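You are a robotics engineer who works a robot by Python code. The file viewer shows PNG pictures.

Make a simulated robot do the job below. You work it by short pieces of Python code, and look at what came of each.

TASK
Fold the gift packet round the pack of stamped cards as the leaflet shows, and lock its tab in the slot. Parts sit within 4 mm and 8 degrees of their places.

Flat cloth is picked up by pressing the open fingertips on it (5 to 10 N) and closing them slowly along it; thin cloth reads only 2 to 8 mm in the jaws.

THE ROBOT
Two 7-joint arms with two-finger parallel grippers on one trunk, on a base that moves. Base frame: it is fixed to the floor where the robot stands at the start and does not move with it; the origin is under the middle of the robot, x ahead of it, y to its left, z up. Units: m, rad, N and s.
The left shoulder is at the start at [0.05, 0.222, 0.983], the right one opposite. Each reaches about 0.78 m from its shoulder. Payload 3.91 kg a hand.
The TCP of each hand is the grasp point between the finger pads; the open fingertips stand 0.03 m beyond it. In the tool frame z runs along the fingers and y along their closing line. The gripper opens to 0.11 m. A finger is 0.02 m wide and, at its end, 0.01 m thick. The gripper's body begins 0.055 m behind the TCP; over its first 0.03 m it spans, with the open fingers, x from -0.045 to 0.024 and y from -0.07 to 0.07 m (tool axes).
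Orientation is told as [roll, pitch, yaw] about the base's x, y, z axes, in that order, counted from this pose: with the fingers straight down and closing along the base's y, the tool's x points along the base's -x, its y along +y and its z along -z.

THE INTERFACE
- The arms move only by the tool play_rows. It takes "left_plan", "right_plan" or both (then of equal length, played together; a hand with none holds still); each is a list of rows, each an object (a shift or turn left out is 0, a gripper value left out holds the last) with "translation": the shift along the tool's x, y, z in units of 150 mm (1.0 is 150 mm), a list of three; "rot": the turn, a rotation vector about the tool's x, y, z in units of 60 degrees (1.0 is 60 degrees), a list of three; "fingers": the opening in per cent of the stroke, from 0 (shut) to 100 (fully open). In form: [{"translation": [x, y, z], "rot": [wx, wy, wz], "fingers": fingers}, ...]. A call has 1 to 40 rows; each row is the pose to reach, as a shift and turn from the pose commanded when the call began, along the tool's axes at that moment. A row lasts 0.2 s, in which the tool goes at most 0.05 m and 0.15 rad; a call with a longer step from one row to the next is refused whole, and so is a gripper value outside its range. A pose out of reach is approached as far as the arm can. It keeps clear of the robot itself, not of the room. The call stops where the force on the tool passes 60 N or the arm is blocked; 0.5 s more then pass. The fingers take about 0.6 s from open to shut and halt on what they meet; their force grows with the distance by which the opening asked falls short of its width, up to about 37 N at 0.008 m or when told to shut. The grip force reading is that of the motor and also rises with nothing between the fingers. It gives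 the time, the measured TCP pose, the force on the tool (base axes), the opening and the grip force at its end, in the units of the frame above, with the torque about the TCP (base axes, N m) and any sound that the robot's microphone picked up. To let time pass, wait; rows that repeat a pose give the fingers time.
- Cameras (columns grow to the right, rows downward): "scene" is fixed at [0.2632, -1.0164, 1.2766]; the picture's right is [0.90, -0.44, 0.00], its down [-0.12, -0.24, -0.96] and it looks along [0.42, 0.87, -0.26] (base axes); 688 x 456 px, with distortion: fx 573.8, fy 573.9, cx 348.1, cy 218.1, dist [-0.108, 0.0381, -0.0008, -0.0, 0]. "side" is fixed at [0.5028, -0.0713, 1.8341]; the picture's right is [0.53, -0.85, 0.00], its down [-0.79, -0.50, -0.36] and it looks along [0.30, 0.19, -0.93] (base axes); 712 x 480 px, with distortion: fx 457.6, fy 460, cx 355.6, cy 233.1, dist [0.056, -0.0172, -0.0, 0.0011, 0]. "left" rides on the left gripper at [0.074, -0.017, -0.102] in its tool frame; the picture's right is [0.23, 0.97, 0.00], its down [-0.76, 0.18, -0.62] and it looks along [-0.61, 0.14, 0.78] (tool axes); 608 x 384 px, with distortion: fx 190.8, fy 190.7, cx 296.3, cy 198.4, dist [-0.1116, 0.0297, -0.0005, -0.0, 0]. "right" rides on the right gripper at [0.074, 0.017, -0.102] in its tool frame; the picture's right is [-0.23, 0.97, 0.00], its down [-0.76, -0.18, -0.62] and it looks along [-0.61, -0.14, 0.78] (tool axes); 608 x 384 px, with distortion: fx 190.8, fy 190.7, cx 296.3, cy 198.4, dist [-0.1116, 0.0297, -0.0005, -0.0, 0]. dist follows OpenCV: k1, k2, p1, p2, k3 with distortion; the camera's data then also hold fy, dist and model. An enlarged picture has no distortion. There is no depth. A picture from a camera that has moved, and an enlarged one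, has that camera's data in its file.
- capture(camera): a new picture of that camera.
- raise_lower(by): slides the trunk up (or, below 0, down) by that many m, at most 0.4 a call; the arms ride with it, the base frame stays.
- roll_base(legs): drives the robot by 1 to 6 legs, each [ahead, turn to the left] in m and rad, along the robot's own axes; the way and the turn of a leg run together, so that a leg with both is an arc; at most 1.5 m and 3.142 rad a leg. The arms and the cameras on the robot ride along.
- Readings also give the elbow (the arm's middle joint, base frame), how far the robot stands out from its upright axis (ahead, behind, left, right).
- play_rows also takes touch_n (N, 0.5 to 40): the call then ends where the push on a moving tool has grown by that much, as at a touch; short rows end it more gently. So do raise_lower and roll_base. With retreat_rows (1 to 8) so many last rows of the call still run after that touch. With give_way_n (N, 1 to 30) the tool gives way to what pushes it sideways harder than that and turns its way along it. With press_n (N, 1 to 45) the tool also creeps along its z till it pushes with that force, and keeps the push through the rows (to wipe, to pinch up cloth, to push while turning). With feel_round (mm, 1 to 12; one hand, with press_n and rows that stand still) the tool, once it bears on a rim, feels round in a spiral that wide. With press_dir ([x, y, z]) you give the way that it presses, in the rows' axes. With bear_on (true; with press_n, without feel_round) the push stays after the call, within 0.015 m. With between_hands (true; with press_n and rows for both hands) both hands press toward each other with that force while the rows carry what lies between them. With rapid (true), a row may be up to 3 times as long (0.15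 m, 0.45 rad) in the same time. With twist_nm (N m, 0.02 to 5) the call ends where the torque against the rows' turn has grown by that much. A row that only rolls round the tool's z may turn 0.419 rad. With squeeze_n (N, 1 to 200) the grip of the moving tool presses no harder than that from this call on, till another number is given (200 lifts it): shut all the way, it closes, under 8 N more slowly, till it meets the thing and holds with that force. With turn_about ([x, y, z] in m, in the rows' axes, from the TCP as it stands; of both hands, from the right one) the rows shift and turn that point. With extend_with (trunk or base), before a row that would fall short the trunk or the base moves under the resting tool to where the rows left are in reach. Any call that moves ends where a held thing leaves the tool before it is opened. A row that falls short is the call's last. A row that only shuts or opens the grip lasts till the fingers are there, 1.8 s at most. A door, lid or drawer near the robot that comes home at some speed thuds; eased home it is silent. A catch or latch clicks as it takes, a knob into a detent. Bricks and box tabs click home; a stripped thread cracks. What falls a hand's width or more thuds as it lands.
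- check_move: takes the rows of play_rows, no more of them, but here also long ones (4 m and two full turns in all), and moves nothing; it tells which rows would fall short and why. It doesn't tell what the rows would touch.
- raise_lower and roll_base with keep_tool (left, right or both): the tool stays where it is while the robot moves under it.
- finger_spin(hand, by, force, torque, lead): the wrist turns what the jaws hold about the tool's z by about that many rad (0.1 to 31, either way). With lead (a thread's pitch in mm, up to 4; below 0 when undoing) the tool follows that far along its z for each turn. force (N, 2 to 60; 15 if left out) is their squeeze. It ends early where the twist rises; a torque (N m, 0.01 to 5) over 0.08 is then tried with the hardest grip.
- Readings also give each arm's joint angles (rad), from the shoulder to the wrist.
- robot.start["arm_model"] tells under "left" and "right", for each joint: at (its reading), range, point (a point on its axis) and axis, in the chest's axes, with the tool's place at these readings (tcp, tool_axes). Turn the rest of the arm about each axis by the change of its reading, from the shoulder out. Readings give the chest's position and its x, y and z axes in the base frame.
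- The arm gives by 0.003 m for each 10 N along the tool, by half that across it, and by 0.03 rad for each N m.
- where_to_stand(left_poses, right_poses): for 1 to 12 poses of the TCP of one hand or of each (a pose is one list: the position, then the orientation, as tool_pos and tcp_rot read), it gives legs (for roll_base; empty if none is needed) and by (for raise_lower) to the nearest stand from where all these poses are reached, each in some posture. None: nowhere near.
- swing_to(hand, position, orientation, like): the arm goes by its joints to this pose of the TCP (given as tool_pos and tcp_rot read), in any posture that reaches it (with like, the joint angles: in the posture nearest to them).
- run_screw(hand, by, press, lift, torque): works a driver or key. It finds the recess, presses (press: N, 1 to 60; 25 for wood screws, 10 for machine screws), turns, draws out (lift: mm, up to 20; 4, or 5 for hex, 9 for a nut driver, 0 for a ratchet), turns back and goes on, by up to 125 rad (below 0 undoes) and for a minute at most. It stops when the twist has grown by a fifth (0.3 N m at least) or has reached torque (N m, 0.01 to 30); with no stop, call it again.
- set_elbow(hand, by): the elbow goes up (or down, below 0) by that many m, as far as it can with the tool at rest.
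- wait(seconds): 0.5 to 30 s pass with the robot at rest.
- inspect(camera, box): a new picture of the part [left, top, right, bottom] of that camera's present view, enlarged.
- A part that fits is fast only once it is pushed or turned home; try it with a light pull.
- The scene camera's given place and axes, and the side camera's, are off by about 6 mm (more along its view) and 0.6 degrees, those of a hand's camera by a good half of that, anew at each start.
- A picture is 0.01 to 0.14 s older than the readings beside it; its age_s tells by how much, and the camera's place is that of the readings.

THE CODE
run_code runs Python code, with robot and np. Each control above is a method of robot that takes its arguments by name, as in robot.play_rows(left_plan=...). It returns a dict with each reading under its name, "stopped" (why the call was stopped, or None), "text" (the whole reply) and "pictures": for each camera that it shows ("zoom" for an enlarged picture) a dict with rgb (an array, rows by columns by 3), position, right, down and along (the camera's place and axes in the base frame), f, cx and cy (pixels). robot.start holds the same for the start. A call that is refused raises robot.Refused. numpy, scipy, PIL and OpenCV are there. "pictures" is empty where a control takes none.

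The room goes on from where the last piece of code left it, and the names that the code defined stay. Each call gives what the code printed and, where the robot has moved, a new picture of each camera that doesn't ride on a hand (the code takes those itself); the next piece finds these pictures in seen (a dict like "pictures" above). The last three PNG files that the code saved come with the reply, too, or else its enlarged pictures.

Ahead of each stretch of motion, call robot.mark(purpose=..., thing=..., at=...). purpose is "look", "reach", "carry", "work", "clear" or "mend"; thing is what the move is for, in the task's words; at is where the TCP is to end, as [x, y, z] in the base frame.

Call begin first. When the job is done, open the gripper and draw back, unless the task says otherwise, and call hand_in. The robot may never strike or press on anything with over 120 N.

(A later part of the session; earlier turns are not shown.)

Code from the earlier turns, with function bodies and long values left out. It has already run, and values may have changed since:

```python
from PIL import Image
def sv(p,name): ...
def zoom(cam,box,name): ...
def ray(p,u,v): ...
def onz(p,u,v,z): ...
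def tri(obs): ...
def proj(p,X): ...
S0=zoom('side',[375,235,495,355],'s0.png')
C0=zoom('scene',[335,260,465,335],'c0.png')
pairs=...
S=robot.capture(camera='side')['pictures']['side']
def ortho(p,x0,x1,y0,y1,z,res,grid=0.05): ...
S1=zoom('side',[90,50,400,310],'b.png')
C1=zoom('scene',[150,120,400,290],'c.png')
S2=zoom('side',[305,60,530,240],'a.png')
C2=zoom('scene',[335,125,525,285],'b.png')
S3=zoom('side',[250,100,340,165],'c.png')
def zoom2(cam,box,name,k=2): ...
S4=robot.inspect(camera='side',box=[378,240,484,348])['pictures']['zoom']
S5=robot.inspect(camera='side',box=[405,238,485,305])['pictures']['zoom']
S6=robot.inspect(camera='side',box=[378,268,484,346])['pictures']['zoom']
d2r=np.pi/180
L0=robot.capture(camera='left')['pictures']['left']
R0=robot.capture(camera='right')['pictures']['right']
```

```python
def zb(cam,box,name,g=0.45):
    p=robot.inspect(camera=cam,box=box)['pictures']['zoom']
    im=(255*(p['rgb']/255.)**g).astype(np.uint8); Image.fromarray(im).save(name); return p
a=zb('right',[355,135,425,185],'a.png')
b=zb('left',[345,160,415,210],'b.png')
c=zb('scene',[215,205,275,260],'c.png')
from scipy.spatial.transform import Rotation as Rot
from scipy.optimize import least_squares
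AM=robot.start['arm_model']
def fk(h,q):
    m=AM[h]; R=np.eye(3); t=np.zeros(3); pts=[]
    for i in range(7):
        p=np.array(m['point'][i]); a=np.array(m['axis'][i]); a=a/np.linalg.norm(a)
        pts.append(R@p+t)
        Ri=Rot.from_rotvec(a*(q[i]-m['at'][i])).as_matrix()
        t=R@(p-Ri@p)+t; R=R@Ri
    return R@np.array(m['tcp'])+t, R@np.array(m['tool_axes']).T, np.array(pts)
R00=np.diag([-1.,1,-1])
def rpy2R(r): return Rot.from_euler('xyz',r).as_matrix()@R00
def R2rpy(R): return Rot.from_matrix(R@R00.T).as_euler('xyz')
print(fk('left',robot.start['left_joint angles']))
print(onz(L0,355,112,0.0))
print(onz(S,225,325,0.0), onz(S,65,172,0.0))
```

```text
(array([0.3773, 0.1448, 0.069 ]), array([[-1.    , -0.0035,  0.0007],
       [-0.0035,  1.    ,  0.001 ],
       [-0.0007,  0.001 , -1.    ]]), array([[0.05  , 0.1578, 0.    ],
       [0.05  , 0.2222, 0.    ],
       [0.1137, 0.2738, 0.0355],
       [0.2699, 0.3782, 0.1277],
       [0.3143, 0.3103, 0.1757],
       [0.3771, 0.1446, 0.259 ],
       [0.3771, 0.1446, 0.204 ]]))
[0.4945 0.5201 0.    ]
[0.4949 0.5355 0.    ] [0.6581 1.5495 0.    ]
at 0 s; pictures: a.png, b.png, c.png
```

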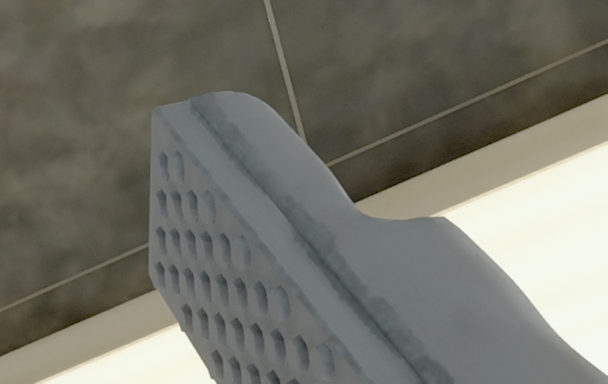

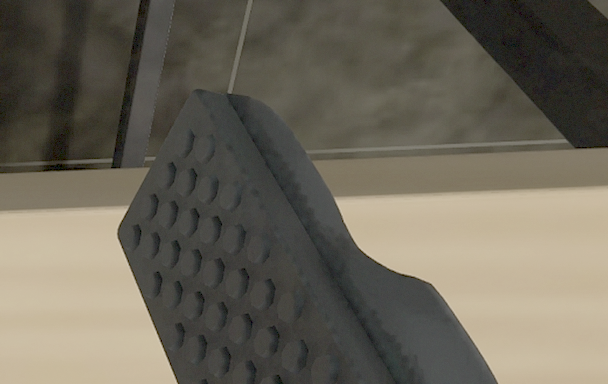

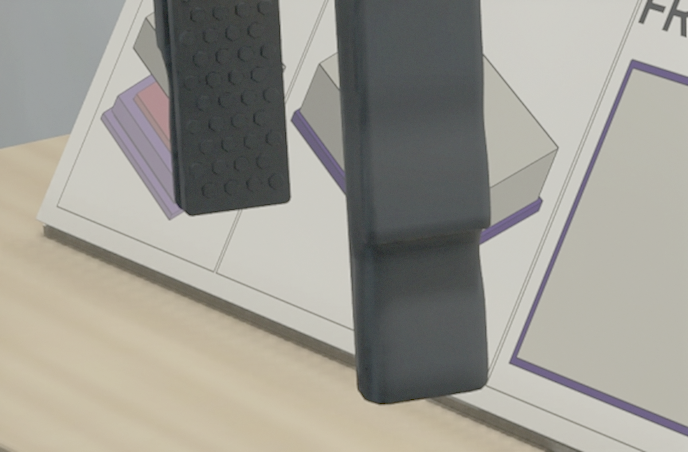

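```python
ZT=0.827
ink=np.array([[0.685,0.089,ZT],[0.563,0.490,ZT],[0.706,0.533,1.089],[0.829,0.134,1.089]])
gift=np.array([[0.988,-0.111,ZT],[0.867,0.289,ZT],[1.010,0.3315,1.09],[1.130,-0.068,1.09]])
def drect(P,Q):
    o=Q[0];u=Q[1]-o;v=Q[3]-o
    a=np.clip((P-o)@u/(u@u),0,1);b=np.clip((P-o)@v/(v@v),0,1)
    return np.linalg.norm(P-(o+a[:,None]*u+b[:,None]*v),axis=1)
def Rz(a): return Rot.from_euler('z',a).as_matrix()
def swivel(h,q):
    _,_,p=fk(h,q); s,e,w=p[1],p[3],p[5]
    n=(w-s)/np.linalg.norm(w-s); up=np.array([0,0,1.])-n*n[2]; up/=np.linalg.norm(up)
    side=np.cross(up,n)*(1 if h=='left' else -1)
    return np.arctan2((e-s)@side,(e-s)@up)   # 0 = elbow up, 90 = outward
def ik(h,pos,R,chest,psi,sw=None,q0=None):
    Rb=Rz(psi); p=Rb.T@(np.array(pos)-chest); Rt=Rb.T@R
    rg=np.array(AM[h]['range']); q0=np.clip(AM[h]['at'] if q0 is None else q0,rg[:,0]+1e-3,rg[:,1]-1e-3)
    def f(q):
        t,Rr,_=fk(h,q)
        r=list((t-p)*10)+list(Rot.from_matrix(Rr.T@Rt).as_rotvec())
        r+=list(0.002*(q-q0))
        if sw is not None: r.append(0.05*(swivel(h,q)-sw))
        return r
    s=least_squares(f,q0,bounds=(rg[:,0],rg[:,1]),max_nfev=60)
    r=np.array(f(s.x)); return s.x,np.linalg.norm(r[:3])/10,np.linalg.norm(r[3:6])
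def clear(h,q,chest,psi):
    t,R,p=fk(h,q); Rb=Rz(psi); p=p@Rb.T+chest; t=Rb@t+chest; R=Rb@R
    s=np.linspace(0,1,15)[:,None]; out={}
    def seg(a,b,r):
        P=a+(b-a)*s; return min(drect(P,ink).min(),drect(P,gift).min())-r
    out['upper']=seg(p[1],p[3],0.06); out['fore']=seg(p[3],p[5],0.05); out['wrist']=seg(p[5],t-R[:,2]*0.11,0.05)
    B=np.array([[x,y,z] for x in(-0.045,-0.01,0.024) for y in(-0.07,0,0.07) for z in(-0.055,-0.085,-0.11)]+[[0.09,-0.017 if h=='left' else 0.017,-0.102]])@R.T+t
    out['body']=min(drect(B,ink).min(),drect(B,gift).min())
    return {k:round(float(v),3) for k,v in out.items()},p[3]
def ndist(x,y): return (x-0.423)*0.956+(y-0.551)*0.292
PK=np.array([0.962,0.408]); Rpk=rpy2R([0,0,-66.8*d2r])
for bx,by,psi in [(0.40,-0.06,-12),(0.40,-0.06,-20),(0.39,-0.03,-20),(0.38,0.0,-20),(0.38,0.0,-30),(0.36,0.06,-20)]:
    ch=np.array([bx,by,1.235])
    for sw in (20,45,70):
        q,e1,e2=ik('left',[*PK,0.865],Rpk,ch,psi*d2r,sw*d2r)
        print(bx,by,psi,'n %.3f'%ndist(bx,by),sw,'err %.4f %.3f'%(e1,e2),q.round(2),*clear('left',q,ch,psi*d2r))
print(swivel('left',robot.start['left_joint angles'])/d2r,swivel('right',robot.start['right_joint angles'])/d2r)
```

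```text
0.4 -0.06 -12 n -0.200 20 err 0.0123 0.603 [ 1.67  1.16 -2.57  1.38 -2.26  0.48 -3.  ] {'upper': 0.1, 'fore': -0.018, 'wrist': 0.018, 'body': 0.011} [0.6775 0.383  1.2316]
0.4 -0.06 -12 n -0.200 45 err 0.0123 0.603 [ 1.67  1.16 -2.57  1.38 -2.26  0.48 -3.  ] {'upper': 0.1, 'fore': -0.018, 'wrist': 0.018, 'body': 0.011} [0.6775 0.383  1.2316]
0.4 -0.06 -12 n -0.200 70 err 0.0123 0.603 [ 1.67  1.16 -2.57  1.38 -2.26  0.48 -3.  ] {'upper': 0.1, 'fore': -0.018, 'wrist': 0.018, 'body': 0.011} [0.6775 0.383  1.2316]
0.4 -0.06 -20 n -0.200 20 err 0.0147 0.607 [ 1.7   1.4  -2.57  1.44 -2.34  0.53 -3.  ] {'upper': 0.093, 'fore': -0.016, 'wrist': 0.014, 'body': 0.006} [0.6828 0.3835 1.2265]
0.4 -0.06 -20 n -0.200 45 err 0.0147 0.607 [ 1.7   1.4  -2.57  1.44 -2.34  0.53 -3.  ] {'upper': 0.093, 'fore': -0.016, 'wrist': 0.014, 'body': 0.006} [0.6828 0.3835 1.2265]
0.4 -0.06 -20 n -0.200 70 err 0.0147 0.607 [ 1.7   1.4  -2.57  1.44 -2.34  0.53 -3.  ] {'upper': 0.093, 'fore': -0.016, 'wrist': 0.014, 'body': 0.006} [0.6827 0.3835 1.2265]
0.39 -0.03 -20 n -0.201 20 err 0.0132 0.577 [ 1.72  1.33 -2.57  1.46 -2.27  0.58 -3.  ] {'upper': 0.092, 'fore': -0.008, 'wrist': 0.015, 'body': 0.006} [0.6883 0.4031 1.2302]
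0.39 -0.03 -20 n -0.201 45 err 0.0132 0.577 [ 1.72  1.33 -2.57  1.47 -2.27  0.58 -3.  ] {'upper': 0.092, 'fore': -0.008, 'wrist': 0.015, 'body': 0.006} [0.6882 0.4031 1.2302]
0.39 -0.03 -20 n -0.201 70 err 0.0132 0.577 [ 1.72  1.33 -2.57  1.47 -2.27  0.58 -3.  ] {'upper': 0.092, 'fore': -0.008, 'wrist': 0.015, 'body': 0.006} [0.6881 0.4032 1.2302]
0.38 0.0 -20 n -0.202 20 err 0.0120 0.546 [ 1.73  1.27 -2.57  1.48 -2.19  0.61 -3.  ] {'upper': 0.092, 'fore': 0.0, 'wrist': 0.017, 'body': 0.009} [0.6939 0.4209 1.2339]
0.38 0.0 -20 n -0.202 45 err 0.0120 0.546 [ 1.73  1.27 -2.57  1.48 -2.19  0.61 -3.  ] {'upper': 0.092, 'fore': 0.0, 'wrist': 0.017, 'body': 0.009} [0.6939 0.421  1.2339]
0.38 0.0 -20 n -0.202 70 err 0.0120 0.546 [ 1.73  1.27 -2.57  1.48 -2.19  0.61 -3.  ] {'upper': 0.092, 'fore': 0.0, 'wrist': 0.017, 'body': 0.009} [0.6938 0.421  1.2339]
0.38 0.0 -30 n -0.202 20 err 0.0057 0.093 [-1.15  2.17 -0.44  1.21 -2.86 -0.54 -1.9 ] {'upper': 0.13, 'fore': 0.047, 'wrist': 0.042, 'body': 0.036} [0.7939 0.3061 1.2844]
0.38 0.0 -30 n -0.202 45 err 0.0057 0.093 [-1.15  2.17 -0.44  1.21 -2.86 -0.54 -1.9 ] {'upper': 0.13, 'fore': 0.047, 'wrist': 0.042, 'body': 0.036} [0.7939 0.3062 1.2843]
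0.38 0.0 -30 n -0.202 70 err 0.0056 0.093 [-1.15  2.17 -0.44  1.21 -2.86 -0.54 -1.9 ] {'upper': 0.13, 'fore': 0.047, 'wrist': 0.042, 'body': 0.036} [0.7938 0.3064 1.2842]
0.36 0.06 -20 n -0.204 20 err 0.0103 0.489 [ 1.73  1.12 -2.57  1.47 -2.05  0.63 -3.  ] {'upper': 0.094, 'fore': 0.015, 'wrist': 0.023, 'body': 0.016} [0.705  0.4509 1.2407]
0.36 0.06 -20 n -0.204 45 err 0.0103 0.489 [ 1.73  1.12 -2.57  1.47 -2.05  0.63 -3.  ] {'upper': 0.094, 'fore': 0.015, 'wrist': 0.023, 'body': 0.016} [0.705  0.451  1.2407]
0.36 0.06 -20 n -0.204 70 err 0.0103 0.489 [ 1.73  1.12 -2.57  1.47 -2.05  0.63 -3.  ] {'upper': 0.094, 'fore': 0.014, 'wrist': 0.023, 'body': 0.016} [0.7049 0.451  1.2408]
92.0871241098695 89.84843080524179
at 0 s; pictures: none, as the robot has not moved
```

```python
def Raxis(ax,deg): 
    ax=np.array(ax,float); return Rot.from_rotvec(ax/np.linalg.norm(ax)*deg*d2r).as_matrix()
nx=np.array([np.cos(23.2*d2r),np.sin(23.2*d2r),0])
Rpk=Raxis(nx,-20)@rpy2R([0,0,113.2*d2r]); print(Rpk)
tip=np.array([*PK,ZT+0.009]); Ppk=tip-Rpk[:,2]*0.03
qs=np.array([1.6,0.6,-1.0,1.0,-1.0,1.2,-1.0])
for bx,by,psi in [(0.40,-0.06,-20),(0.38,0.0,-20),(0.38,0.0,-30),(0.36,0.06,-20),(0.36,0.06,-30),(0.34,0.12,-20),(0.32,0.18,-10),(0.30,0.25,0)]:
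    ch=np.array([bx,by,1.235])
    for sw in (20,45,70):
        q,e1,e2=ik('left',Ppk,Rpk,ch,psi*d2r,sw*d2r,qs)
        print(bx,by,psi,'n %.3f'%ndist(bx,by),sw,'err %.4f %.3f'%(e1,e2),q.round(2),*clear('left',q,ch,psi*d2r))
a=zb('side',[0,340,260,480],'a.png',0.6)
print(proj(a,L0['position']),proj(a,R0['position']))
```

```text
[[ 0.3702 -0.9191  0.1347]
 [-0.8637 -0.3939 -0.3144]
 [ 0.342  -0.     -0.9397]]
0.4 -0.06 -20 n -0.200 20 err 0.0000 0.000 [ 1.4   1.18 -2.57  0.63 -0.12  1.03 -1.92] {'upper': 0.054, 'fore': 0.022, 'wrist': 0.089, 'body': 0.068} [0.7279 0.3453 1.1979]
0.4 -0.06 -20 n -0.200 45 err 0.0000 0.000 [ 1.19  1.25 -2.04  0.63 -0.5   1.06 -1.81] {'upper': 0.047, 'fore': 0.01, 'wrist': 0.089, 'body': 0.068} [0.7115 0.3574 1.1848]
0.4 -0.06 -20 n -0.200 70 err 0.0000 0.000 [ 0.77  1.26 -1.22  0.63 -0.97  1.15 -1.69] {'upper': 0.034, 'fore': -0.01, 'wrist': 0.089, 'body': 0.068} [0.6941 0.3644 1.1603]
0.38 0.0 -20 n -0.202 20 err 0.0000 0.001 [ 1.55  1.17 -2.57  0.85 -0.31  0.88 -1.73] {'upper': 0.071, 'fore': 0.032, 'wrist': 0.089, 'body': 0.068} [0.7143 0.4014 1.2158]
0.38 0.0 -20 n -0.202 45 err 0.0000 0.000 [ 1.42  1.22 -2.27  0.85 -0.54  0.91 -1.64] {'upper': 0.062, 'fore': 0.023, 'wrist': 0.089, 'body': 0.068} [0.7025 0.4114 1.2044]
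0.38 0.0 -20 n -0.202 70 err 0.0000 0.000 [ 0.88  1.27 -1.36  0.85 -1.02  1.04 -1.49] {'upper': 0.04, 'fore': -0.003, 'wrist': 0.089, 'body': 0.068} [0.6788 0.4238 1.1698]
0.38 0.0 -30 n -0.202 20 err 0.0001 0.001 [ 1.62  1.47 -2.57  0.94 -0.43  0.87 -1.74] {'upper': 0.074, 'fore': 0.036, 'wrist': 0.089, 'body': 0.068} [0.718  0.4021 1.2204]
0.38 0.0 -30 n -0.202 45 err 0.0000 0.000 [ 1.18  1.5  -2.02  0.94 -0.56  0.89 -1.68] {'upper': 0.068, 'fore': 0.03, 'wrist': 0.089, 'body': 0.068} [0.7095 0.4079 1.2126]
0.38 0.0 -30 n -0.202 70 err 0.0000 0.000 [-0.3   1.39 -0.16  0.94 -1.04  1.03 -1.51] {'upper': 0.043, 'fore': 0.0, 'wrist': 0.089, 'body': 0.068} [0.6819 0.4195 1.1741]
0.36 0.06 -20 n -0.204 20 err 0.0000 0.001 [ 1.61  1.09 -2.57  0.96 -0.39  0.79 -1.57] {'upper': 0.076, 'fore': 0.039, 'wrist': 0.089, 'body': 0.068} [0.7097 0.4453 1.2234]
0.36 0.06 -20 n -0.204 45 err 0.0000 0.000 [ 1.52  1.14 -2.37  0.96 -0.56  0.82 -1.49] {'upper': 0.068, 'fore': 0.032, 'wrist': 0.089, 'body': 0.068} [0.7012 0.4541 1.2139]
0.36 0.06 -20 n -0.204 70 err 0.0000 0.000 [ 1.05  1.22 -1.54  0.96 -1.06  0.96 -1.31] {'upper': 0.038, 'fore': 0.003, 'wrist': 0.089, 'body': 0.068} [0.6756 0.4713 1.1743]
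0.36 0.06 -30 n -0.204 20 err 0.0001 0.001 [ 1.7   1.42 -2.57  1.07 -0.56  0.78 -1.53] {'upper': 0.078, 'fore': 0.042, 'wrist': 0.089, 'body': 0.068} [0.7107 0.4519 1.2255]
0.36 0.06 -30 n -0.204 45 err 0.0000 0.000 [ 1.65  1.43 -2.5   1.08 -0.6   0.78 -1.51] {'upper': 0.076, 'fore': 0.04, 'wrist': 0.089, 'body': 0.068} [0.7086 0.4537 1.2235]
0.36 0.06 -30 n -0.204 70 err 0.0000 0.000 [ 0.06  1.42 -0.55  1.08 -1.09  0.95 -1.32] {'upper': 0.042, 'fore': 0.007, 'wrist': 0.089, 'body': 0.068} [0.6784 0.4704 1.1797]
0.34 0.12 -20 n -0.205 20 err 0.0000 0.000 [ 1.62  0.98 -2.57  1.   -0.42  0.73 -1.43] {'upper': 0.078, 'fore': 0.045, 'wrist': 0.089, 'body': 0.068} [0.7099 0.4789 1.2265]
0.34 0.12 -20 n -0.205 45 err 0.0000 0.000 [ 1.55  1.03 -2.4   1.   -0.58  0.75 -1.35] {'upper': 0.069, 'fore': 0.039, 'wrist': 0.089, 'body': 0.068} [0.7028 0.4883 1.2173]
0.34 0.12 -20 n -0.205 70 err 0.0000 0.000 [ 1.17  1.12 -1.68  1.   -1.09  0.91 -1.16] {'upper': 0.034, 'fore': 0.008, 'wrist': 0.089, 'body': 0.068} [0.6784 0.5095 1.1758]
0.32 0.18 -10 n -0.207 20 err 0.0000 0.000 [ 1.5   0.52 -2.57  0.68 -0.26  0.83 -1.37] {'upper': 0.055, 'fore': 0.024, 'wrist': 0.089, 'body': 0.068} [0.6899 0.4804 1.1992]
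0.32 0.18 -10 n -0.207 45 err 0.0000 0.000 [ 1.45  0.57 -2.34  0.68 -0.52  0.85 -1.28] {'upper': 0.046, 'fore': 0.017, 'wrist': 0.089, 'body': 0.068} [0.6843 0.4926 1.1894]
0.32 0.18 -10 n -0.207 70 err 0.0000 0.000 [ 1.3   0.64 -1.84  0.68 -1.01  0.96 -1.15] {'upper': 0.024, 'fore': -0.002, 'wrist': 0.089, 'body': 0.068} [0.6717 0.509  1.1624]
0.3 0.25 0 n -0.205 20 err 0.0072 0.115 [ 1.21  0.06 -1.14  0.14 -1.69  1.01 -1.22] {'upper': 0.042, 'fore': -0.036, 'wrist': 0.089, 'body': 0.061} [0.6318 0.4728 1.1369]
0.3 0.25 0 n -0.205 45 err 0.0072 0.115 [ 1.21  0.06 -1.1   0.14 -1.73  1.01 -1.23] {'upper': 0.042, 'fore': -0.036, 'wrist': 0.089, 'body': 0.061} [0.6318 0.4728 1.1369]
0.3 0.25 0 n -0.205 70 err 0.0072 0.115 [ 1.2   0.06 -1.06  0.14 -1.77  1.02 -1.23] {'upper': 0.042, 'fore': -0.036, 'wrist': 0.089, 'body': 0.061} [0.6318 0.4728 1.1369]
[[402.0144 435.1011]] [[1140.9497  730.1046]]
at 0 s; pictures: a.png
```

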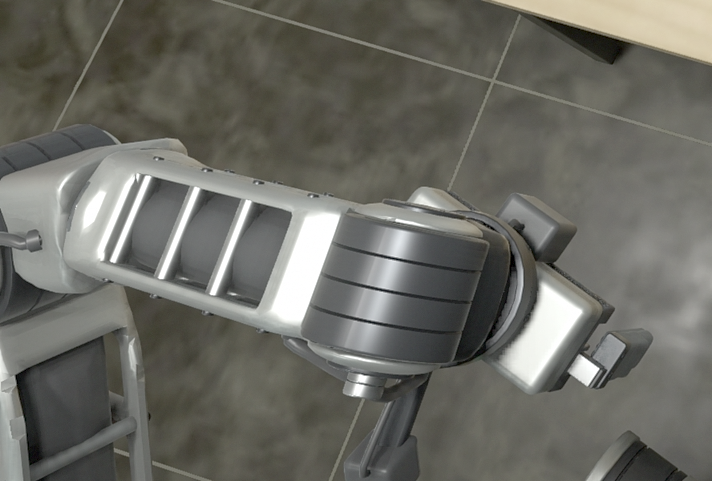

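```python
def sim(p,legs):
    x,y,h=p
    for a,t in legs:
        if abs(t)<1e-9: x+=a*np.cos(h);y+=a*np.sin(h)
        else:
            r=a/t; x+=r*(np.sin(h+t)-np.sin(h)); y-=r*(np.cos(h+t)-np.cos(h)); h+=t
    return np.array([x,y,h])
ST=dict(robot.start)
def upd(r,show=True):
    ST.update({k:v for k,v in r.items() if k!='pictures'})
    if show: print(r['text'])
    return r
goal=np.array([0.265,0.135,-22*d2r])
s=least_squares(lambda v:list(sim(ST['robot x, y, heading'],[[v[0],v[1]],[v[2],v[3]]])-goal)+[0.1*(v[0]-v[2])],[0.15,0.8,0.15,-1.2]).x
legs=[[float(s[0]),float(s[1])],[float(s[2]),float(s[3])]]; print(legs)
goal2=np.array([0.265,0.135])
legs=[[0.0,float(np.arctan2(0.135,0.265)+0.08)],[0.21,0.0],[0.0,0.0]]
s=least_squares(lambda v:list(sim(ST['robot x, y, heading'],[[0.04,v[0]],[v[1],0],[0.07,v[2]]])-goal),[0.6,0.2,-1.0]).x
legs=[[0.04,float(s[0])],[float(s[1]),0.0],[0.07,float(s[2])]]; print(legs)
robot.mark(purpose='reach',thing='pack of stamped cards',at=[float(v) for v in Ppk])
r=upd(robot.raise_lower(by=0.25),False)
r=upd(robot.roll_base(legs=legs))
```

```text
[[0.16118068688316603, 1.120433110136263], [0.16118068688316603, -1.5084055455750154]]
[[0.04, 0.6141040836294335], [0.19812377785619995, 0.0], [0.07, -1.002076519068186]]
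clock: 9.7
left_tool_pos: [0.6697, 0.1257, 1.3026]
left_tcp_rot: [0.0, -0.002, -0.388]
left_contact_force: [-0.4, 0.7, -0.1]
left_moment: [0.01, 0.0, -0.03]
left_gripper_width: 0.1101
left_gripper_force: 0.0
left_joint angles: [2.08, 0.614, -1.351, 1.66, -1.065, 2.012, -1.932]
left_elbow: [0.6574, 0.3811, 1.3592]
right_tool_pos: [0.603, -0.2666, 1.3081]
right_tcp_rot: [0.0, 0.002, -0.389]
right_contact_force: [-1.6, 0.0, -0.8]
right_moment: [-0.03, 0.02, -0.01]
right_gripper_width: 0.1098
right_gripper_force: 0.1
right_joint angles: [2.162, 0.677, -1.604, 1.292, -1.197, 2.014, -2.45]
right_elbow: [0.3519, -0.326, 1.369]
trunk travel left (down, up): [-0.474, 0.008]
robot x, y, heading: [0.2665, 0.1347, -0.389]
stands out: [0.511, 0.293, 0.445, 0.456]
chest position: [0.2658, 0.1346, 1.2318]
chest axes: [[0.9254, -0.3789, 0.0003], [0.3789, 0.9254, -0.0002], [-0.0002, 0.0003, 1.0]]
at 10 s; pictures: scene, side
```

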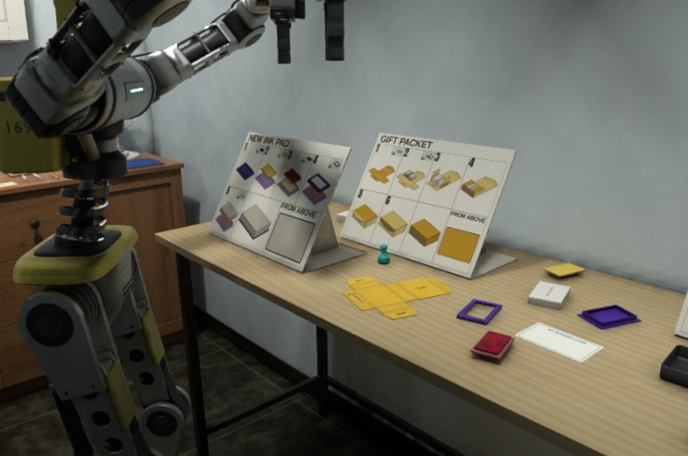

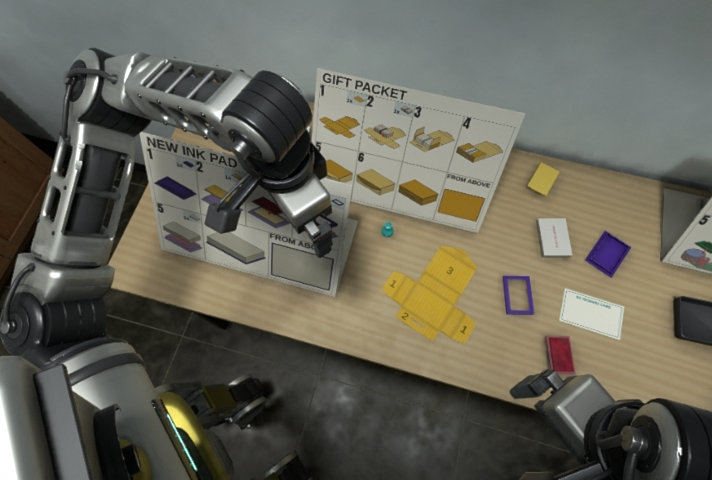

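```python
C=seen['scene']; S=seen['side']
def loc(X):
    b=ST['robot x, y, heading']; return Rz(b[2]).T@(X-np.array([b[0],b[1],0]))
for uv in [(137,235),(105,275),(13,270),(143,290),(190,405),(165,432)]:
    o,d=ray(C,*uv); print(uv)
    for y in (-0.15,0,0.15):
        a=loc(o);b=loc(o+d); k=(y-a[1])/(b[1]-a[1]); print('   ',a+k*(b-a))
a=zb('scene',[0,180,260,456],'a.png',0.6)
L1=robot.capture(camera='left')['pictures']['left']; R1=robot.capture(camera='right')['pictures']['right']
sv(L1,'b.png'); sv(R1,'c.png')
```

```text
(137, 235)
    [ 0.1443 -0.15    1.0024]
    [0.0969 0.     0.9575]
    [0.0496 0.15   0.9126]
(105, 275)
    [ 0.0827 -0.15    0.9327]
    [0.0252 0.     0.8765]
    [-0.0322  0.15    0.8202]
(13, 270)
    [-0.0743 -0.15    0.944 ]
    [-0.1574  0.      0.8896]
    [-0.2405  0.15    0.8351]
(143, 290)
    [ 0.1445 -0.15    0.9045]
    [0.0972 0.     0.8436]
    [0.0499 0.15   0.7826]
(190, 405)
    [ 0.2055 -0.15    0.6769]
    [0.1681 0.     0.5788]
    [0.1308 0.15   0.4806]
(165, 432)
    [ 0.1539 -0.15    0.6196]
    [0.1081 0.     0.5121]
    [0.0623 0.15   0.4045]
at 10 s; pictures: a.png, b.png, c.png
```

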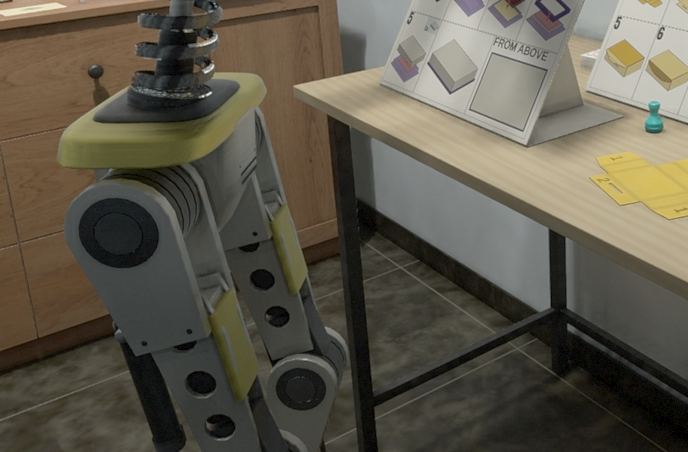

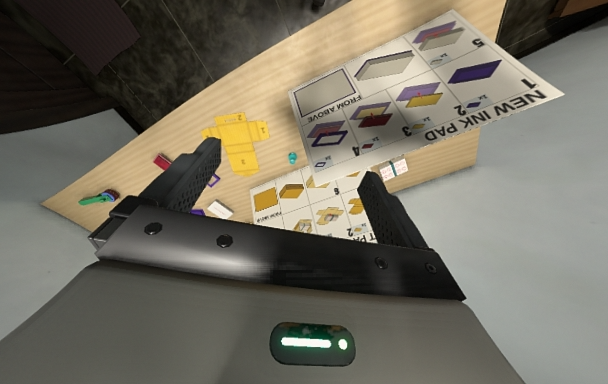

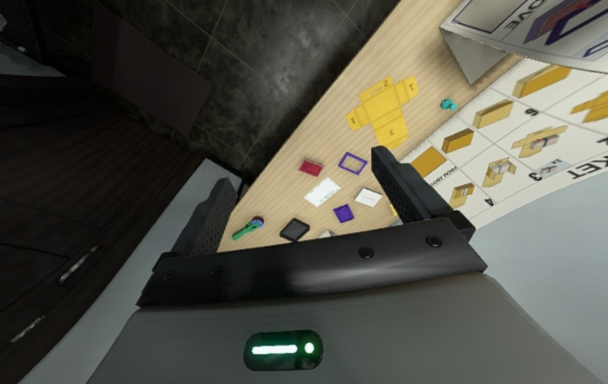

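```python
def grab(cam,box=None):
    r=robot.capture(camera=cam) if box is None else robot.inspect(camera=cam,box=[int(v) for v in box])
    p=dict(r['pictures'][cam if box is None else 'zoom']); p['cam']=cam
    if cam in('left','right'):
        p['tp']=np.array(r.get(cam+'_tool_pos',ST[cam+'_tool_pos'])); p['tR']=rpy2R(r.get(cam+'_tcp_rot',ST[cam+'_tcp_rot']))
    return p
def look(cam,X,rad,name=None,g=1.0):
    full=robot.capture(camera=cam)['pictures'][cam]
    c=proj(full,X)[0]; d=np.linalg.norm(np.array(X)-full['position']); k=full['f']*rad/d
    H,W=full['rgb'].shape[:2]; kx=k*W/H
    box=[max(0,c[0]-kx),max(0,c[1]-k),min(W,c[0]+kx),min(H,c[1]+k)]
    p=grab(cam,box)
    if name: Image.fromarray((255*(p['rgb']/255.)**g).astype(np.uint8)).save(name)
    return p
La=look('left',[0.81,-0.096,ZT],0.13,'a.png'); Ra=look('right',[0.81,-0.096,ZT],0.13,'b.png'); Lb=look('left',[0.962,0.408,0.85],0.09,'c.png')
print(robot.capture(camera='left').keys())
print(La['f'],Ra['f'],Lb['f'])
```

```text
dict_keys(['stopped', 'text', 'taken', 'pictures'])
893.2 846.7 1388.2
at 10 s; pictures: a.png, b.png, c.png
```

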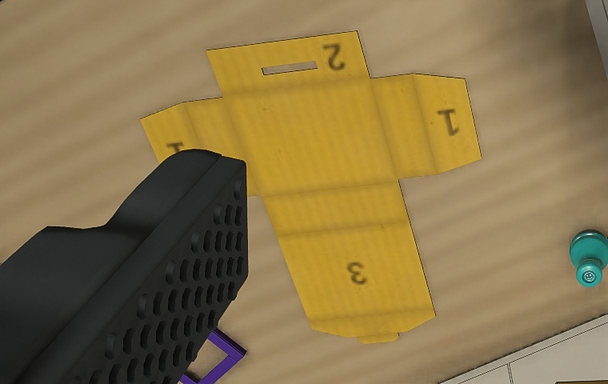

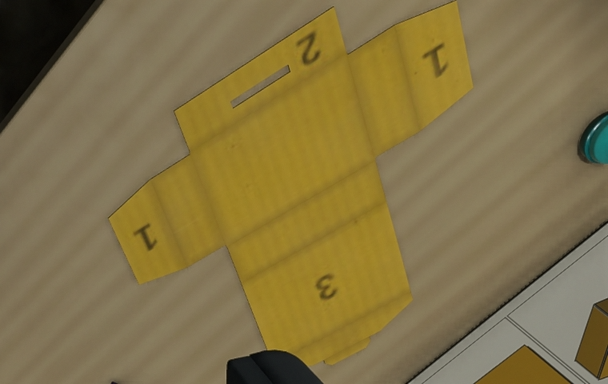

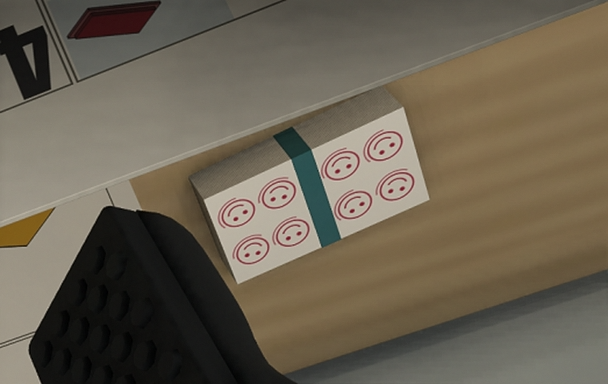

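```python
for p,c in ((S0,'side'),(S1,'side'),(S2,'side'),(S3,'side'),(S4,'side'),(C0,'scene'),(C1,'scene'),(C2,'scene')): p['cam']=c
OBS=[]
for k,(a,b) in pairs.items(): OBS+= [(k,S0,*a),(k,C0,*b)]
for k,uv in {'L far':(481,157),'L near':(465,78),'F left':(358,31),'F right':(206,50),'R near':(140,119),'base FR':(221,97),'base BL':(399,178),'base FL':(371,77),'lid R':(311,328),'lid L':(436,316)}.items(): OBS.append((k,La,*uv))
for k,uv in {'L far':(473,88),'L near':(456,1),'F left':(333,7),'F right':(174,111),'R near':(108,218),'R far':(140,284),'base FR':(189,154),'base BR':(226,244),'base BL':(375,157),'base FL':(347,53),'lid L':(412,300)}.items(): OBS.append((k,Ra,*uv))
for k,a,b in [('pk0',(216,162),(429,199)),('pk1',(469,195),(238,283)),('pk2',(438,331),(205,198)),('pk3',(182,297),(403,107))]: OBS+=[(k,S3,*a),(k,Lb,*b)]
OBS+=[('pk2b',S3,443,364),('pk2b',Lb,191,177)]
OBS+=[('gTL',S2,87,21),('gTL',C2,201,24),('gTR',S2,645,144),('gTR',C2,587,71),('gBR',S2,520,461),('gBR',C2,456,433),('iTR',S1,554,246),('iTR',C1,548,75),('iBR',S1,522,456),('iBR',C1,419,403),('iBL',S1,198,368),('iBL',C1,171,299),('tc',S1,85,431),('tc',C1,26,303)]
CAL={c:np.zeros(6) for c in('side','scene','left','right')}
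def fix(p,cal=None):
    c=(cal or CAL)[p['cam']]; q=dict(p)
    M=np.array([p['right'],p['down'],p['along']]).T
    M2=M@Rot.from_rotvec(c[3:]).as_matrix()
    q['position']=np.array(p['position'])+M@c[:3]; q['right'],q['down'],q['along']=M2.T
    return q
def pin(p,X):
    c=np.array([p['right'],p['down'],p['along']])@(X-p['position']); return np.array([p['f']*c[0]/c[2]+p['cx'],p['f']*c[1]/c[2]+p['cy']])
def BA(OBS,extra=None):
    names=sorted({o[0] for o in OBS}); cams=['side','scene','left','right']
    X0={n:tri([(fix(o[1]),o[2],o[3]) for o in OBS if o[0]==n])[0] for n in names}
    pics={id(o[1]):o[1] for o in OBS}
    def un(v): return {c:v[6*i:6*i+6] for i,c in enumerate(cams)},{n:v[24+3*i:27+3*i] for i,n in enumerate(names)}
    def f(v):
        cal,X=un(v); fp={k:fix(p,cal) for k,p in pics.items()}; r=[]
        for n,p,u,w in OBS: r+=list((pin(fp[id(p)],X[n])-[u,w])/1.2)
        for c in cams:
            k=1 if c in('side','scene') else 0.55
            r+=list(cal[c][:3]/(np.array([0.004,0.004,0.007])*k))+list(cal[c][3:]/(0.4*d2r*k))
        zs=np.array([X[n][2] for n in pairs]); r+=list((zs-zs.mean())/0.0003)
        if extra: r+=extra(cal,X)
        return np.array(r)
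    s=least_squares(f,np.concatenate([CAL[c] for c in cams]+[X0[n] for n in names]),loss='soft_l1',x_scale=0.001)
    cal,X=un(s.x); print('rms',np.sqrt(np.mean(f(s.x)**2))); return cal,X
cal,XP=BA(OBS); CAL.update(cal)
for c in CAL: print(c,CAL[c][:3]*1000,CAL[c][3:]/d2r)
for n in XP: print(n,XP[n])
```

```text
rms 0.4853588255981677
side [-1.7846 -0.5066  0.2942] [0.3463 0.0107 0.1861]
scene [-2.68   -2.0408 -4.9979] [-0.3196 -0.3152  0.3902]
left [-0.4383  2.8034  4.7114] [-0.2064  0.0412 -0.1815]
right [-0.48   -1.6817  0.5958] [ 0.1784 -0.0559 -0.2327]
F left [ 0.7175 -0.038   0.8199]
F right [ 0.7137 -0.1339  0.8201]
L far [0.8057 0.0175 0.8202]
L near [0.7547 0.0197 0.8202]
R far [ 0.7981 -0.1962  0.82  ]
R near [ 0.7469 -0.1943  0.8201]
base BL [ 0.8115 -0.0412  0.8201]
base BR [ 0.8077 -0.1386  0.8202]
base FL [ 0.745  -0.0386  0.8201]
base FR [ 0.7416 -0.1361  0.8201]
gBR [ 0.9906 -0.1042  0.8235]
gTL [1.013  0.3416 1.0844]
gTR [ 1.1332 -0.062   1.0847]
iBL [0.565  0.5038 0.8208]
iBR [0.6841 0.0981 0.8228]
iTR [0.8294 0.142  1.0846]
lid L [ 0.9175 -0.0453  0.8201]
lid R [ 0.9136 -0.1414  0.8201]
pk0 [0.9824 0.4708 0.8396]
pk1 [1.0185 0.3907 0.8373]
pk2 [0.9693 0.3704 0.8344]
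pk2b [0.967  0.3688 0.8182]
pk3 [0.9326 0.4496 0.8387]
tc [0.4287 0.5691 0.8178]
at 10 s; pictures: none, as the robot has not moved
```

```python
ZT=0.8192
for p,uvs in ((S3,[(216,162),(469,195),(438,331),(182,297)]),(Lb,[(429,199),(238,283),(205,198),(403,107)])):
    P=np.array([onz(fix(p),*uv,ZT+0.023) for uv in uvs]); print(P.mean(0),np.linalg.norm(P-np.roll(P,1,0),axis=1),np.degrees(np.arctan2(*(P[1]-P[0]+P[2]-P[3])[[1,0]])))
ink=np.array([[0.684,0.098,ZT],[0.565,0.504,ZT],[0.710,0.548,1.085],[0.829,0.142,1.085]])
gift=np.array([[0.9906,-0.104,ZT],[0.870,0.300,ZT],[1.013,0.3416,1.085],[1.133,-0.062,1.085]])
PK=np.array([0.972,0.418])
tip=np.array([*PK,ZT+0.009]); Ppk=tip-Rpk[:,2]*0.03
b=sim(ST['robot x, y, heading'],[[0.10,0]]); print(b,ndist(b[0],b[1])); ch=np.array([b[0],b[1],1.232]); psi=b[2]
q=qs
for z in (0,0.05,0.1,0.15,0.2,0.25,0.32):
  for sw in (25,45,70):
    q,e1,e2=ik('left',Ppk+[0,0,z],Rpk,ch,psi,sw*d2r,qs)
    print(z,sw,round(swivel('left',q)/d2r),'err %.4f %.3f'%(e1,e2),q.round(2),*clear('left',q,ch,psi))
```

```text
[0.9735 0.4182 0.8422] [0.0546 0.0884 0.0546 0.088 ] -66.81393372420767
[0.9726 0.4181 0.8422] [0.0546 0.0874 0.055  0.0871] -67.0344043195291
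[ 0.359   0.0968 -0.389 ] -0.19379048091266143
0 25 38 err 0.0000 0.000 [ 1.61  1.1  -2.57  0.99 -0.41  0.75 -1.52] {'upper': 0.076, 'fore': 0.046, 'wrist': 0.088, 'body': 0.071} [0.7221 0.47   1.2205]
0 45 45 err 0.0000 0.000 [ 1.52  1.15 -2.38  0.99 -0.58  0.78 -1.44] {'upper': 0.067, 'fore': 0.039, 'wrist': 0.088, 'body': 0.071} [0.7139 0.479  1.2111]
0 70 70 err 0.0000 0.000 [ 1.02  1.23 -1.52  0.99 -1.08  0.93 -1.25] {'upper': 0.032, 'fore': 0.007, 'wrist': 0.088, 'body': 0.071} [0.6876 0.4978 1.1701]
0.05 25 49 err 0.0001 0.001 [ 1.82  1.2  -2.57  1.12 -0.66  0.83 -1.34] {'upper': 0.101, 'fore': 0.068, 'wrist': 0.083, 'body': 0.056} [0.702  0.4925 1.2443]
0.05 45 49 err 0.0000 0.000 [ 1.82  1.21 -2.57  1.12 -0.66  0.83 -1.34] {'upper': 0.101, 'fore': 0.068, 'wrist': 0.083, 'body': 0.055} [0.7019 0.4927 1.2443]
0.05 70 70 err 0.0000 0.000 [ 1.28  1.32 -1.73  1.12 -1.08  0.98 -1.17] {'upper': 0.063, 'fore': 0.039, 'wrist': 0.083, 'body': 0.055} [0.6797 0.5114 1.2019]
0.1 25 59 err 0.0001 0.001 [ 2.02  1.28 -2.57  1.2  -0.85  0.95 -1.2 ] {'upper': 0.117, 'fore': 0.088, 'wrist': 0.082, 'body': 0.047} [0.6826 0.5094 1.258 ]
0.1 45 59 err 0.0000 0.001 [ 2.02  1.28 -2.57  1.2  -0.86  0.95 -1.2 ] {'upper': 0.117, 'fore': 0.088, 'wrist': 0.082, 'body': 0.047} [0.6824 0.5096 1.2579]
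0.1 70 70 err 0.0000 0.000 [ 1.69  1.36 -2.08  1.2  -1.06  1.04 -1.12] {'upper': 0.093, 'fore': 0.071, 'wrist': 0.082, 'body': 0.047} [0.6723 0.5192 1.2316]
0.15 25 68 err 0.0001 0.002 [ 2.2   1.33 -2.57  1.24 -0.98  1.09 -1.1 ] {'upper': 0.128, 'fore': 0.108, 'wrist': 0.086, 'body': 0.067} [0.6679 0.5201 1.2663]
0.15 45 68 err 0.0001 0.001 [ 2.2   1.33 -2.57  1.25 -0.98  1.09 -1.1 ] {'upper': 0.128, 'fore': 0.108, 'wrist': 0.086, 'body': 0.067} [0.6677 0.5203 1.2662]
0.15 70 70 err 0.0000 0.000 [ 2.14  1.36 -2.46  1.25 -1.03  1.11 -1.09] {'upper': 0.122, 'fore': 0.104, 'wrist': 0.086, 'body': 0.067} [0.6659 0.5225 1.2596]
0.2 25 75 err 0.0001 0.002 [ 2.36  1.35 -2.57  1.26 -1.05  1.23 -1.04] {'upper': 0.137, 'fore': 0.129, 'wrist': 0.103, 'body': 0.098} [0.6596 0.5248 1.2747]
0.2 45 75 err 0.0001 0.001 [ 2.36  1.35 -2.57  1.26 -1.05  1.23 -1.04] {'upper': 0.137, 'fore': 0.129, 'wrist': 0.103, 'body': 0.098} [0.6594 0.525  1.2745]
0.2 70 75 err 0.0000 0.000 [ 2.36  1.35 -2.57  1.26 -1.05  1.23 -1.04] {'upper': 0.137, 'fore': 0.129, 'wrist': 0.103, 'body': 0.098} [0.6591 0.5252 1.2743]
0.25 25 79 err 0.0002 0.003 [ 2.49  1.33 -2.57  1.24 -1.07  1.36 -1.  ] {'upper': 0.15, 'fore': 0.152, 'wrist': 0.133, 'body': 0.123} [0.6568 0.5242 1.2873]
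0.25 45 79 err 0.0001 0.002 [ 2.49  1.33 -2.57  1.24 -1.07  1.36 -1.  ] {'upper': 0.15, 'fore': 0.152, 'wrist': 0.133, 'body': 0.123} [0.6566 0.5244 1.2871]
0.25 70 80 err 0.0000 0.000 [ 2.49  1.33 -2.57  1.24 -1.07  1.36 -1.  ] {'upper': 0.15, 'fore': 0.151, 'wrist': 0.133, 'body': 0.123} [0.6564 0.5246 1.2869]
0.32 25 82 err 0.0001 0.003 [ 2.6   1.24 -2.57  1.16 -1.03  1.51 -0.99] {'upper': 0.176, 'fore': 0.186, 'wrist': 0.186, 'body': 0.177} [0.6587 0.5149 1.3145]
0.32 45 82 err 0.0001 0.002 [ 2.61  1.24 -2.57  1.16 -1.03  1.51 -0.99] {'upper': 0.176, 'fore': 0.186, 'wrist': 0.186, 'body': 0.177} [0.6585 0.5151 1.3143]
0.32 70 82 err 0.0000 0.001 [ 2.61  1.25 -2.57  1.16 -1.03  1.51 -0.99] {'upper': 0.175, 'fore': 0.185, 'wrist': 0.186, 'body': 0.177} [0.6583 0.5154 1.3141]
at 10 s; pictures: none, as the robot has not moved
```

```python
def chest(): return np.array(ST['chest position']),ST['robot x, y, heading'][2]
def pose(h): return np.array(ST[h+'_tool_pos']),rpy2R(ST[h+'_tcp_rot'])
def fclear(h,q,ch,psi):
    t,R,p=fk(h,q); Rb=Rz(psi); t=Rb@t+ch; R=Rb@R
    B=np.array([[0,y,z] for y in(-0.065,0,0.065) for z in (0.03,0,-0.03)])@R.T+t
    return min(drect(B,ink).min(),drect(B,gift).min())
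robot.mark(purpose='reach',thing='pack of stamped cards',at=[float(v) for v in Ppk])
r=upd(robot.roll_base(legs=[[0.10,0.0]]),False); print(r['stopped'],r['robot x, y, heading'])
ch,psi=chest(); P1=Ppk+[0,0,0.31]
q1,_,_=ik('left',P1,Rpk,ch,psi,88*d2r,qs); print(q1)
q0=np.array(ST['left_joint angles'])
m=[min(min(clear('left',q0+(q1-q0)*s,ch,psi)[0].values()),fclear('left',q0+(q1-q0)*s,ch,psi)) for s in np.linspace(0,1,12)]; print(np.round(m,3))
if min(m)>0.04 and not r['stopped']:
    r=upd(robot.swing_to(hand='left',position=[float(v) for v in P1],orientation=[float(v) for v in R2rpy(Rpk)],like=[float(v) for v in q1]))
    Lc=look('left',[*PK,0.84],0.09,'a.png'); sv(robot.capture(camera='left')['pictures']['left'],'b.png')
```

```text
None [0.3566, 0.095, -0.391]
[ 2.4736  1.3118 -2.3567  1.1793 -1.1314  1.5406 -0.9608]
[0.191 0.183 0.175 0.169 0.164 0.159 0.156 0.153 0.129 0.108 0.098 0.101]
clock: 13.3
left_tool_pos: [0.9678, 0.4284, 1.1668]
left_tcp_rot: [-0.002, 0.35, 1.976]
left_contact_force: [-0.6, -1.0, 0.2]
left_moment: [0.01, -0.03, -0.02]
left_gripper_width: 0.1101
left_gripper_force: 0.2
left_joint angles: [2.384, 1.323, -2.229, 1.171, -1.169, 1.567, -0.951]
left_elbow: [0.6615, 0.5209, 1.2873]
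right_tool_pos: [0.6949, -0.3053, 1.3073]
right_tcp_rot: [0.0, 0.002, -0.389]
right_contact_force: [-0.4, -0.3, -0.3]
right_moment: [0.03, 0.0, 0.04]
right_gripper_width: 0.1098
right_gripper_force: 0.1
right_joint angles: [2.166, 0.674, -1.604, 1.285, -1.197, 2.018, -2.452]
right_elbow: [0.4413, -0.3627, 1.3681]
trunk travel left (down, up): [-0.474, 0.009]
robot x, y, heading: [0.357, 0.0949, -0.391]
stands out: [0.511, 0.293, 0.631, 0.455]
chest position: [0.3581, 0.0953, 1.2307]
chest axes: [[0.9254, -0.3789, 0.0001], [0.3789, 0.9254, 0.0002], [-0.0001, -0.0001, 1.0]]
at 13 s; pictures: scene, side, a.png, b.png
```

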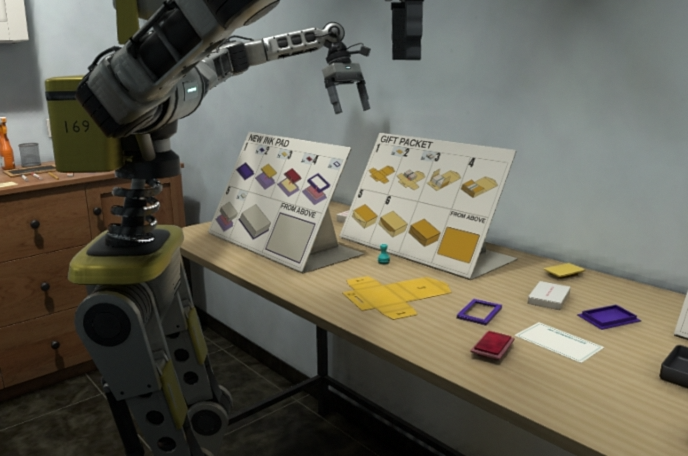

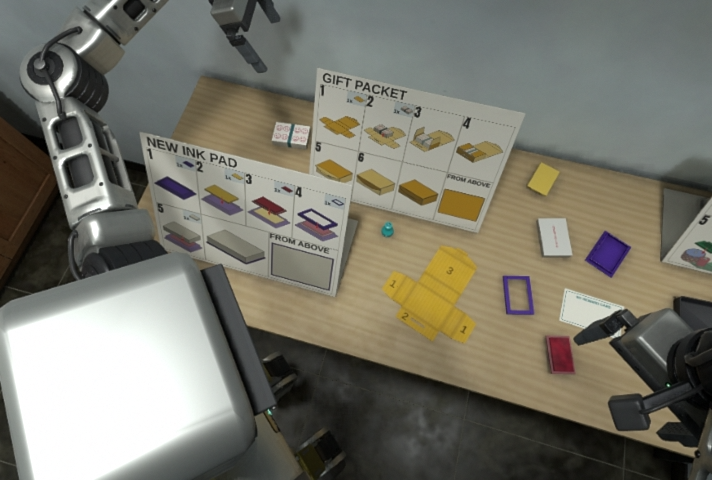

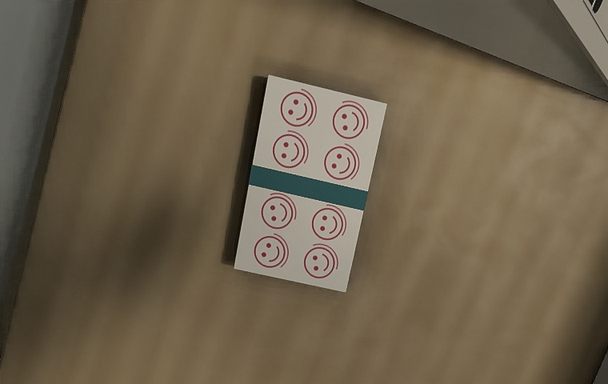

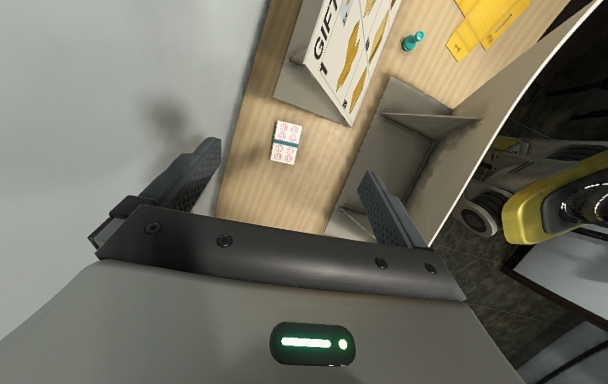

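```python
OBS+=[('pk1',Lc,268,75),('pk2',Lc,387,103),('pk3',Lc,346,292),('pk0',Lc,234,268)]
cal,XP=BA(OBS); CAL.update(cal)
P=np.array([XP['pk%d'%i] for i in range(4)]); print(P,P.mean(0),np.linalg.norm(P-np.roll(P,1,0),axis=1),XP['pk2b'],XP['base FL'])
from scipy.spatial.transform import Slerp
def mkrows(p0,R0,poses):
    rows=[]
    for w in poses:
        p,R=w[0],w[1]
        row={'translation':[float(v) for v in R0.T@(np.array(p)-p0)/0.15],'rot':[float(v) for v in Rot.from_matrix(R0.T@R).as_rotvec()/(np.pi/3)]}
        if len(w)>2 and w[2] is not None: row['fingers']=float(np.clip(w[2]/0.11*100,0,100))
        rows.append(row)
    return rows
def ang(Ra,Rb): return np.linalg.norm(Rot.from_matrix(Ra.T@Rb).as_rotvec())
def path(p0,R0,wps,v=0.035,w=0.11,n=None,smooth=True):
    # wps: (pos,R,opening or None); corners are rounded, ends eased
    P=[np.array(p0)]+[np.array(a[0],float) for a in wps]; Rs=[R0]+[a[1] for a in wps]
    c=[max(np.linalg.norm(P[i+1]-P[i])/v,ang(Rs[i],Rs[i+1])/w,1e-3) for i in range(len(wps))]
    T=np.concatenate([[0],np.cumsum(c)]); N=n or max(2,int(np.ceil(T[-1]*1.2)))
    sl=Slerp(T,Rot.from_matrix(np.array(Rs))); P=np.array(P); out=[]
    for k in range(1,N+1):
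        u=k/N; u=0.6*u+0.4*(3*u*u-2*u**3); t=min(u*T[-1],T[-1])
        d=min(0.8,t,T[-1]-t) if smooth else 0
        p=np.mean([[np.interp(t+e*d,T,P[:,j]) for j in range(3)] for e in(-1,-.5,0,.5,1)],0)
        i=min(np.searchsorted(T,t-1e-9)-1,len(wps)-1); i=max(i,0)
        out.append((p,sl(t).as_matrix(),wps[i][2] if len(wps[i])>2 else None))
    return out
CMD={}
def play(h,poses,org=None,show=True,**kw):
    p0,R0=org or pose(h)
    r=upd(robot.play_rows(**{h+'_plan':mkrows(p0,R0,poses)},**kw),False)
    CMD[h]=(np.array(poses[-1][0]),poses[-1][1])
    if show: rep(h,r)
    return r
def rep(h,r):
    print(h,'t',r['clock'],'stop',r['stopped'],'pos',r[h+'_tool_pos'],'rpy',np.round(np.array(r[h+'_tcp_rot'])/d2r,1),'F',r[h+'_contact_force'],'M',r[h+'_moment'],'w',r[h+'_gripper_width'],'g',r[h+'_gripper_force'],'elbow',r[h+'_elbow'],'q',r[h+'_joint angles'])
    ex=[l for l in r['text'].split('\n') if not l.startswith(('clock','left_','right_','trunk tr','robot x','stands','chest'))]
    if ex: print('  ',ex)
def go(h,wps,v=0.035,w=0.11,org=None,n=None,**kw):
    p0,R0=org or pose(h); return play(h,path(p0,R0,wps,v,w,n),org=(p0,R0),**kw)
PK=P.mean(0)[:2]; tip=np.array([*PK,ZT+0.009]); Ppk=tip-Rpk[:,2]*0.03
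r=go('left',[(Ppk+[0,0,0.11],Rpk,0.085)])
print(clear('left',ST['left_joint angles'],*chest()),swivel('left',ST['left_joint angles'])/d2r)
Ld=look('left',[*PK,0.84],0.07,'a.png')
```

```text
rms 0.48475655044892435
[[0.9811 0.4693 0.8407]
 [1.016  0.3886 0.8401]
 [0.9653 0.3668 0.8407]
 [0.9306 0.4475 0.8411]] [0.9733 0.4181 0.8406] [0.055  0.0879 0.0552 0.0878] [0.9647 0.3668 0.8211] [ 0.7442 -0.039   0.8214]
left t 15.2 stop None pos [0.9679, 0.4283, 0.9659] rpy [  0.1  19.9 113.3] F [0.3, -0.3, 0.9] M [0.02, 0.01, 0.04] w 0.0849 g 0.0 elbow [0.6723, 0.5162, 1.2374] q [1.815, 1.358, -2.203, 1.206, -1.04, 1.051, -1.119]
   ["left joints allow a turn about the tool's z of: [1.92, -4.189]"]
({'upper': 0.1, 'fore': 0.078, 'wrist': 0.081, 'body': 0.046}, array([0.6719, 0.5174, 1.2382])) 69.43421805993701
at 15 s; pictures: scene, side, a.png
```

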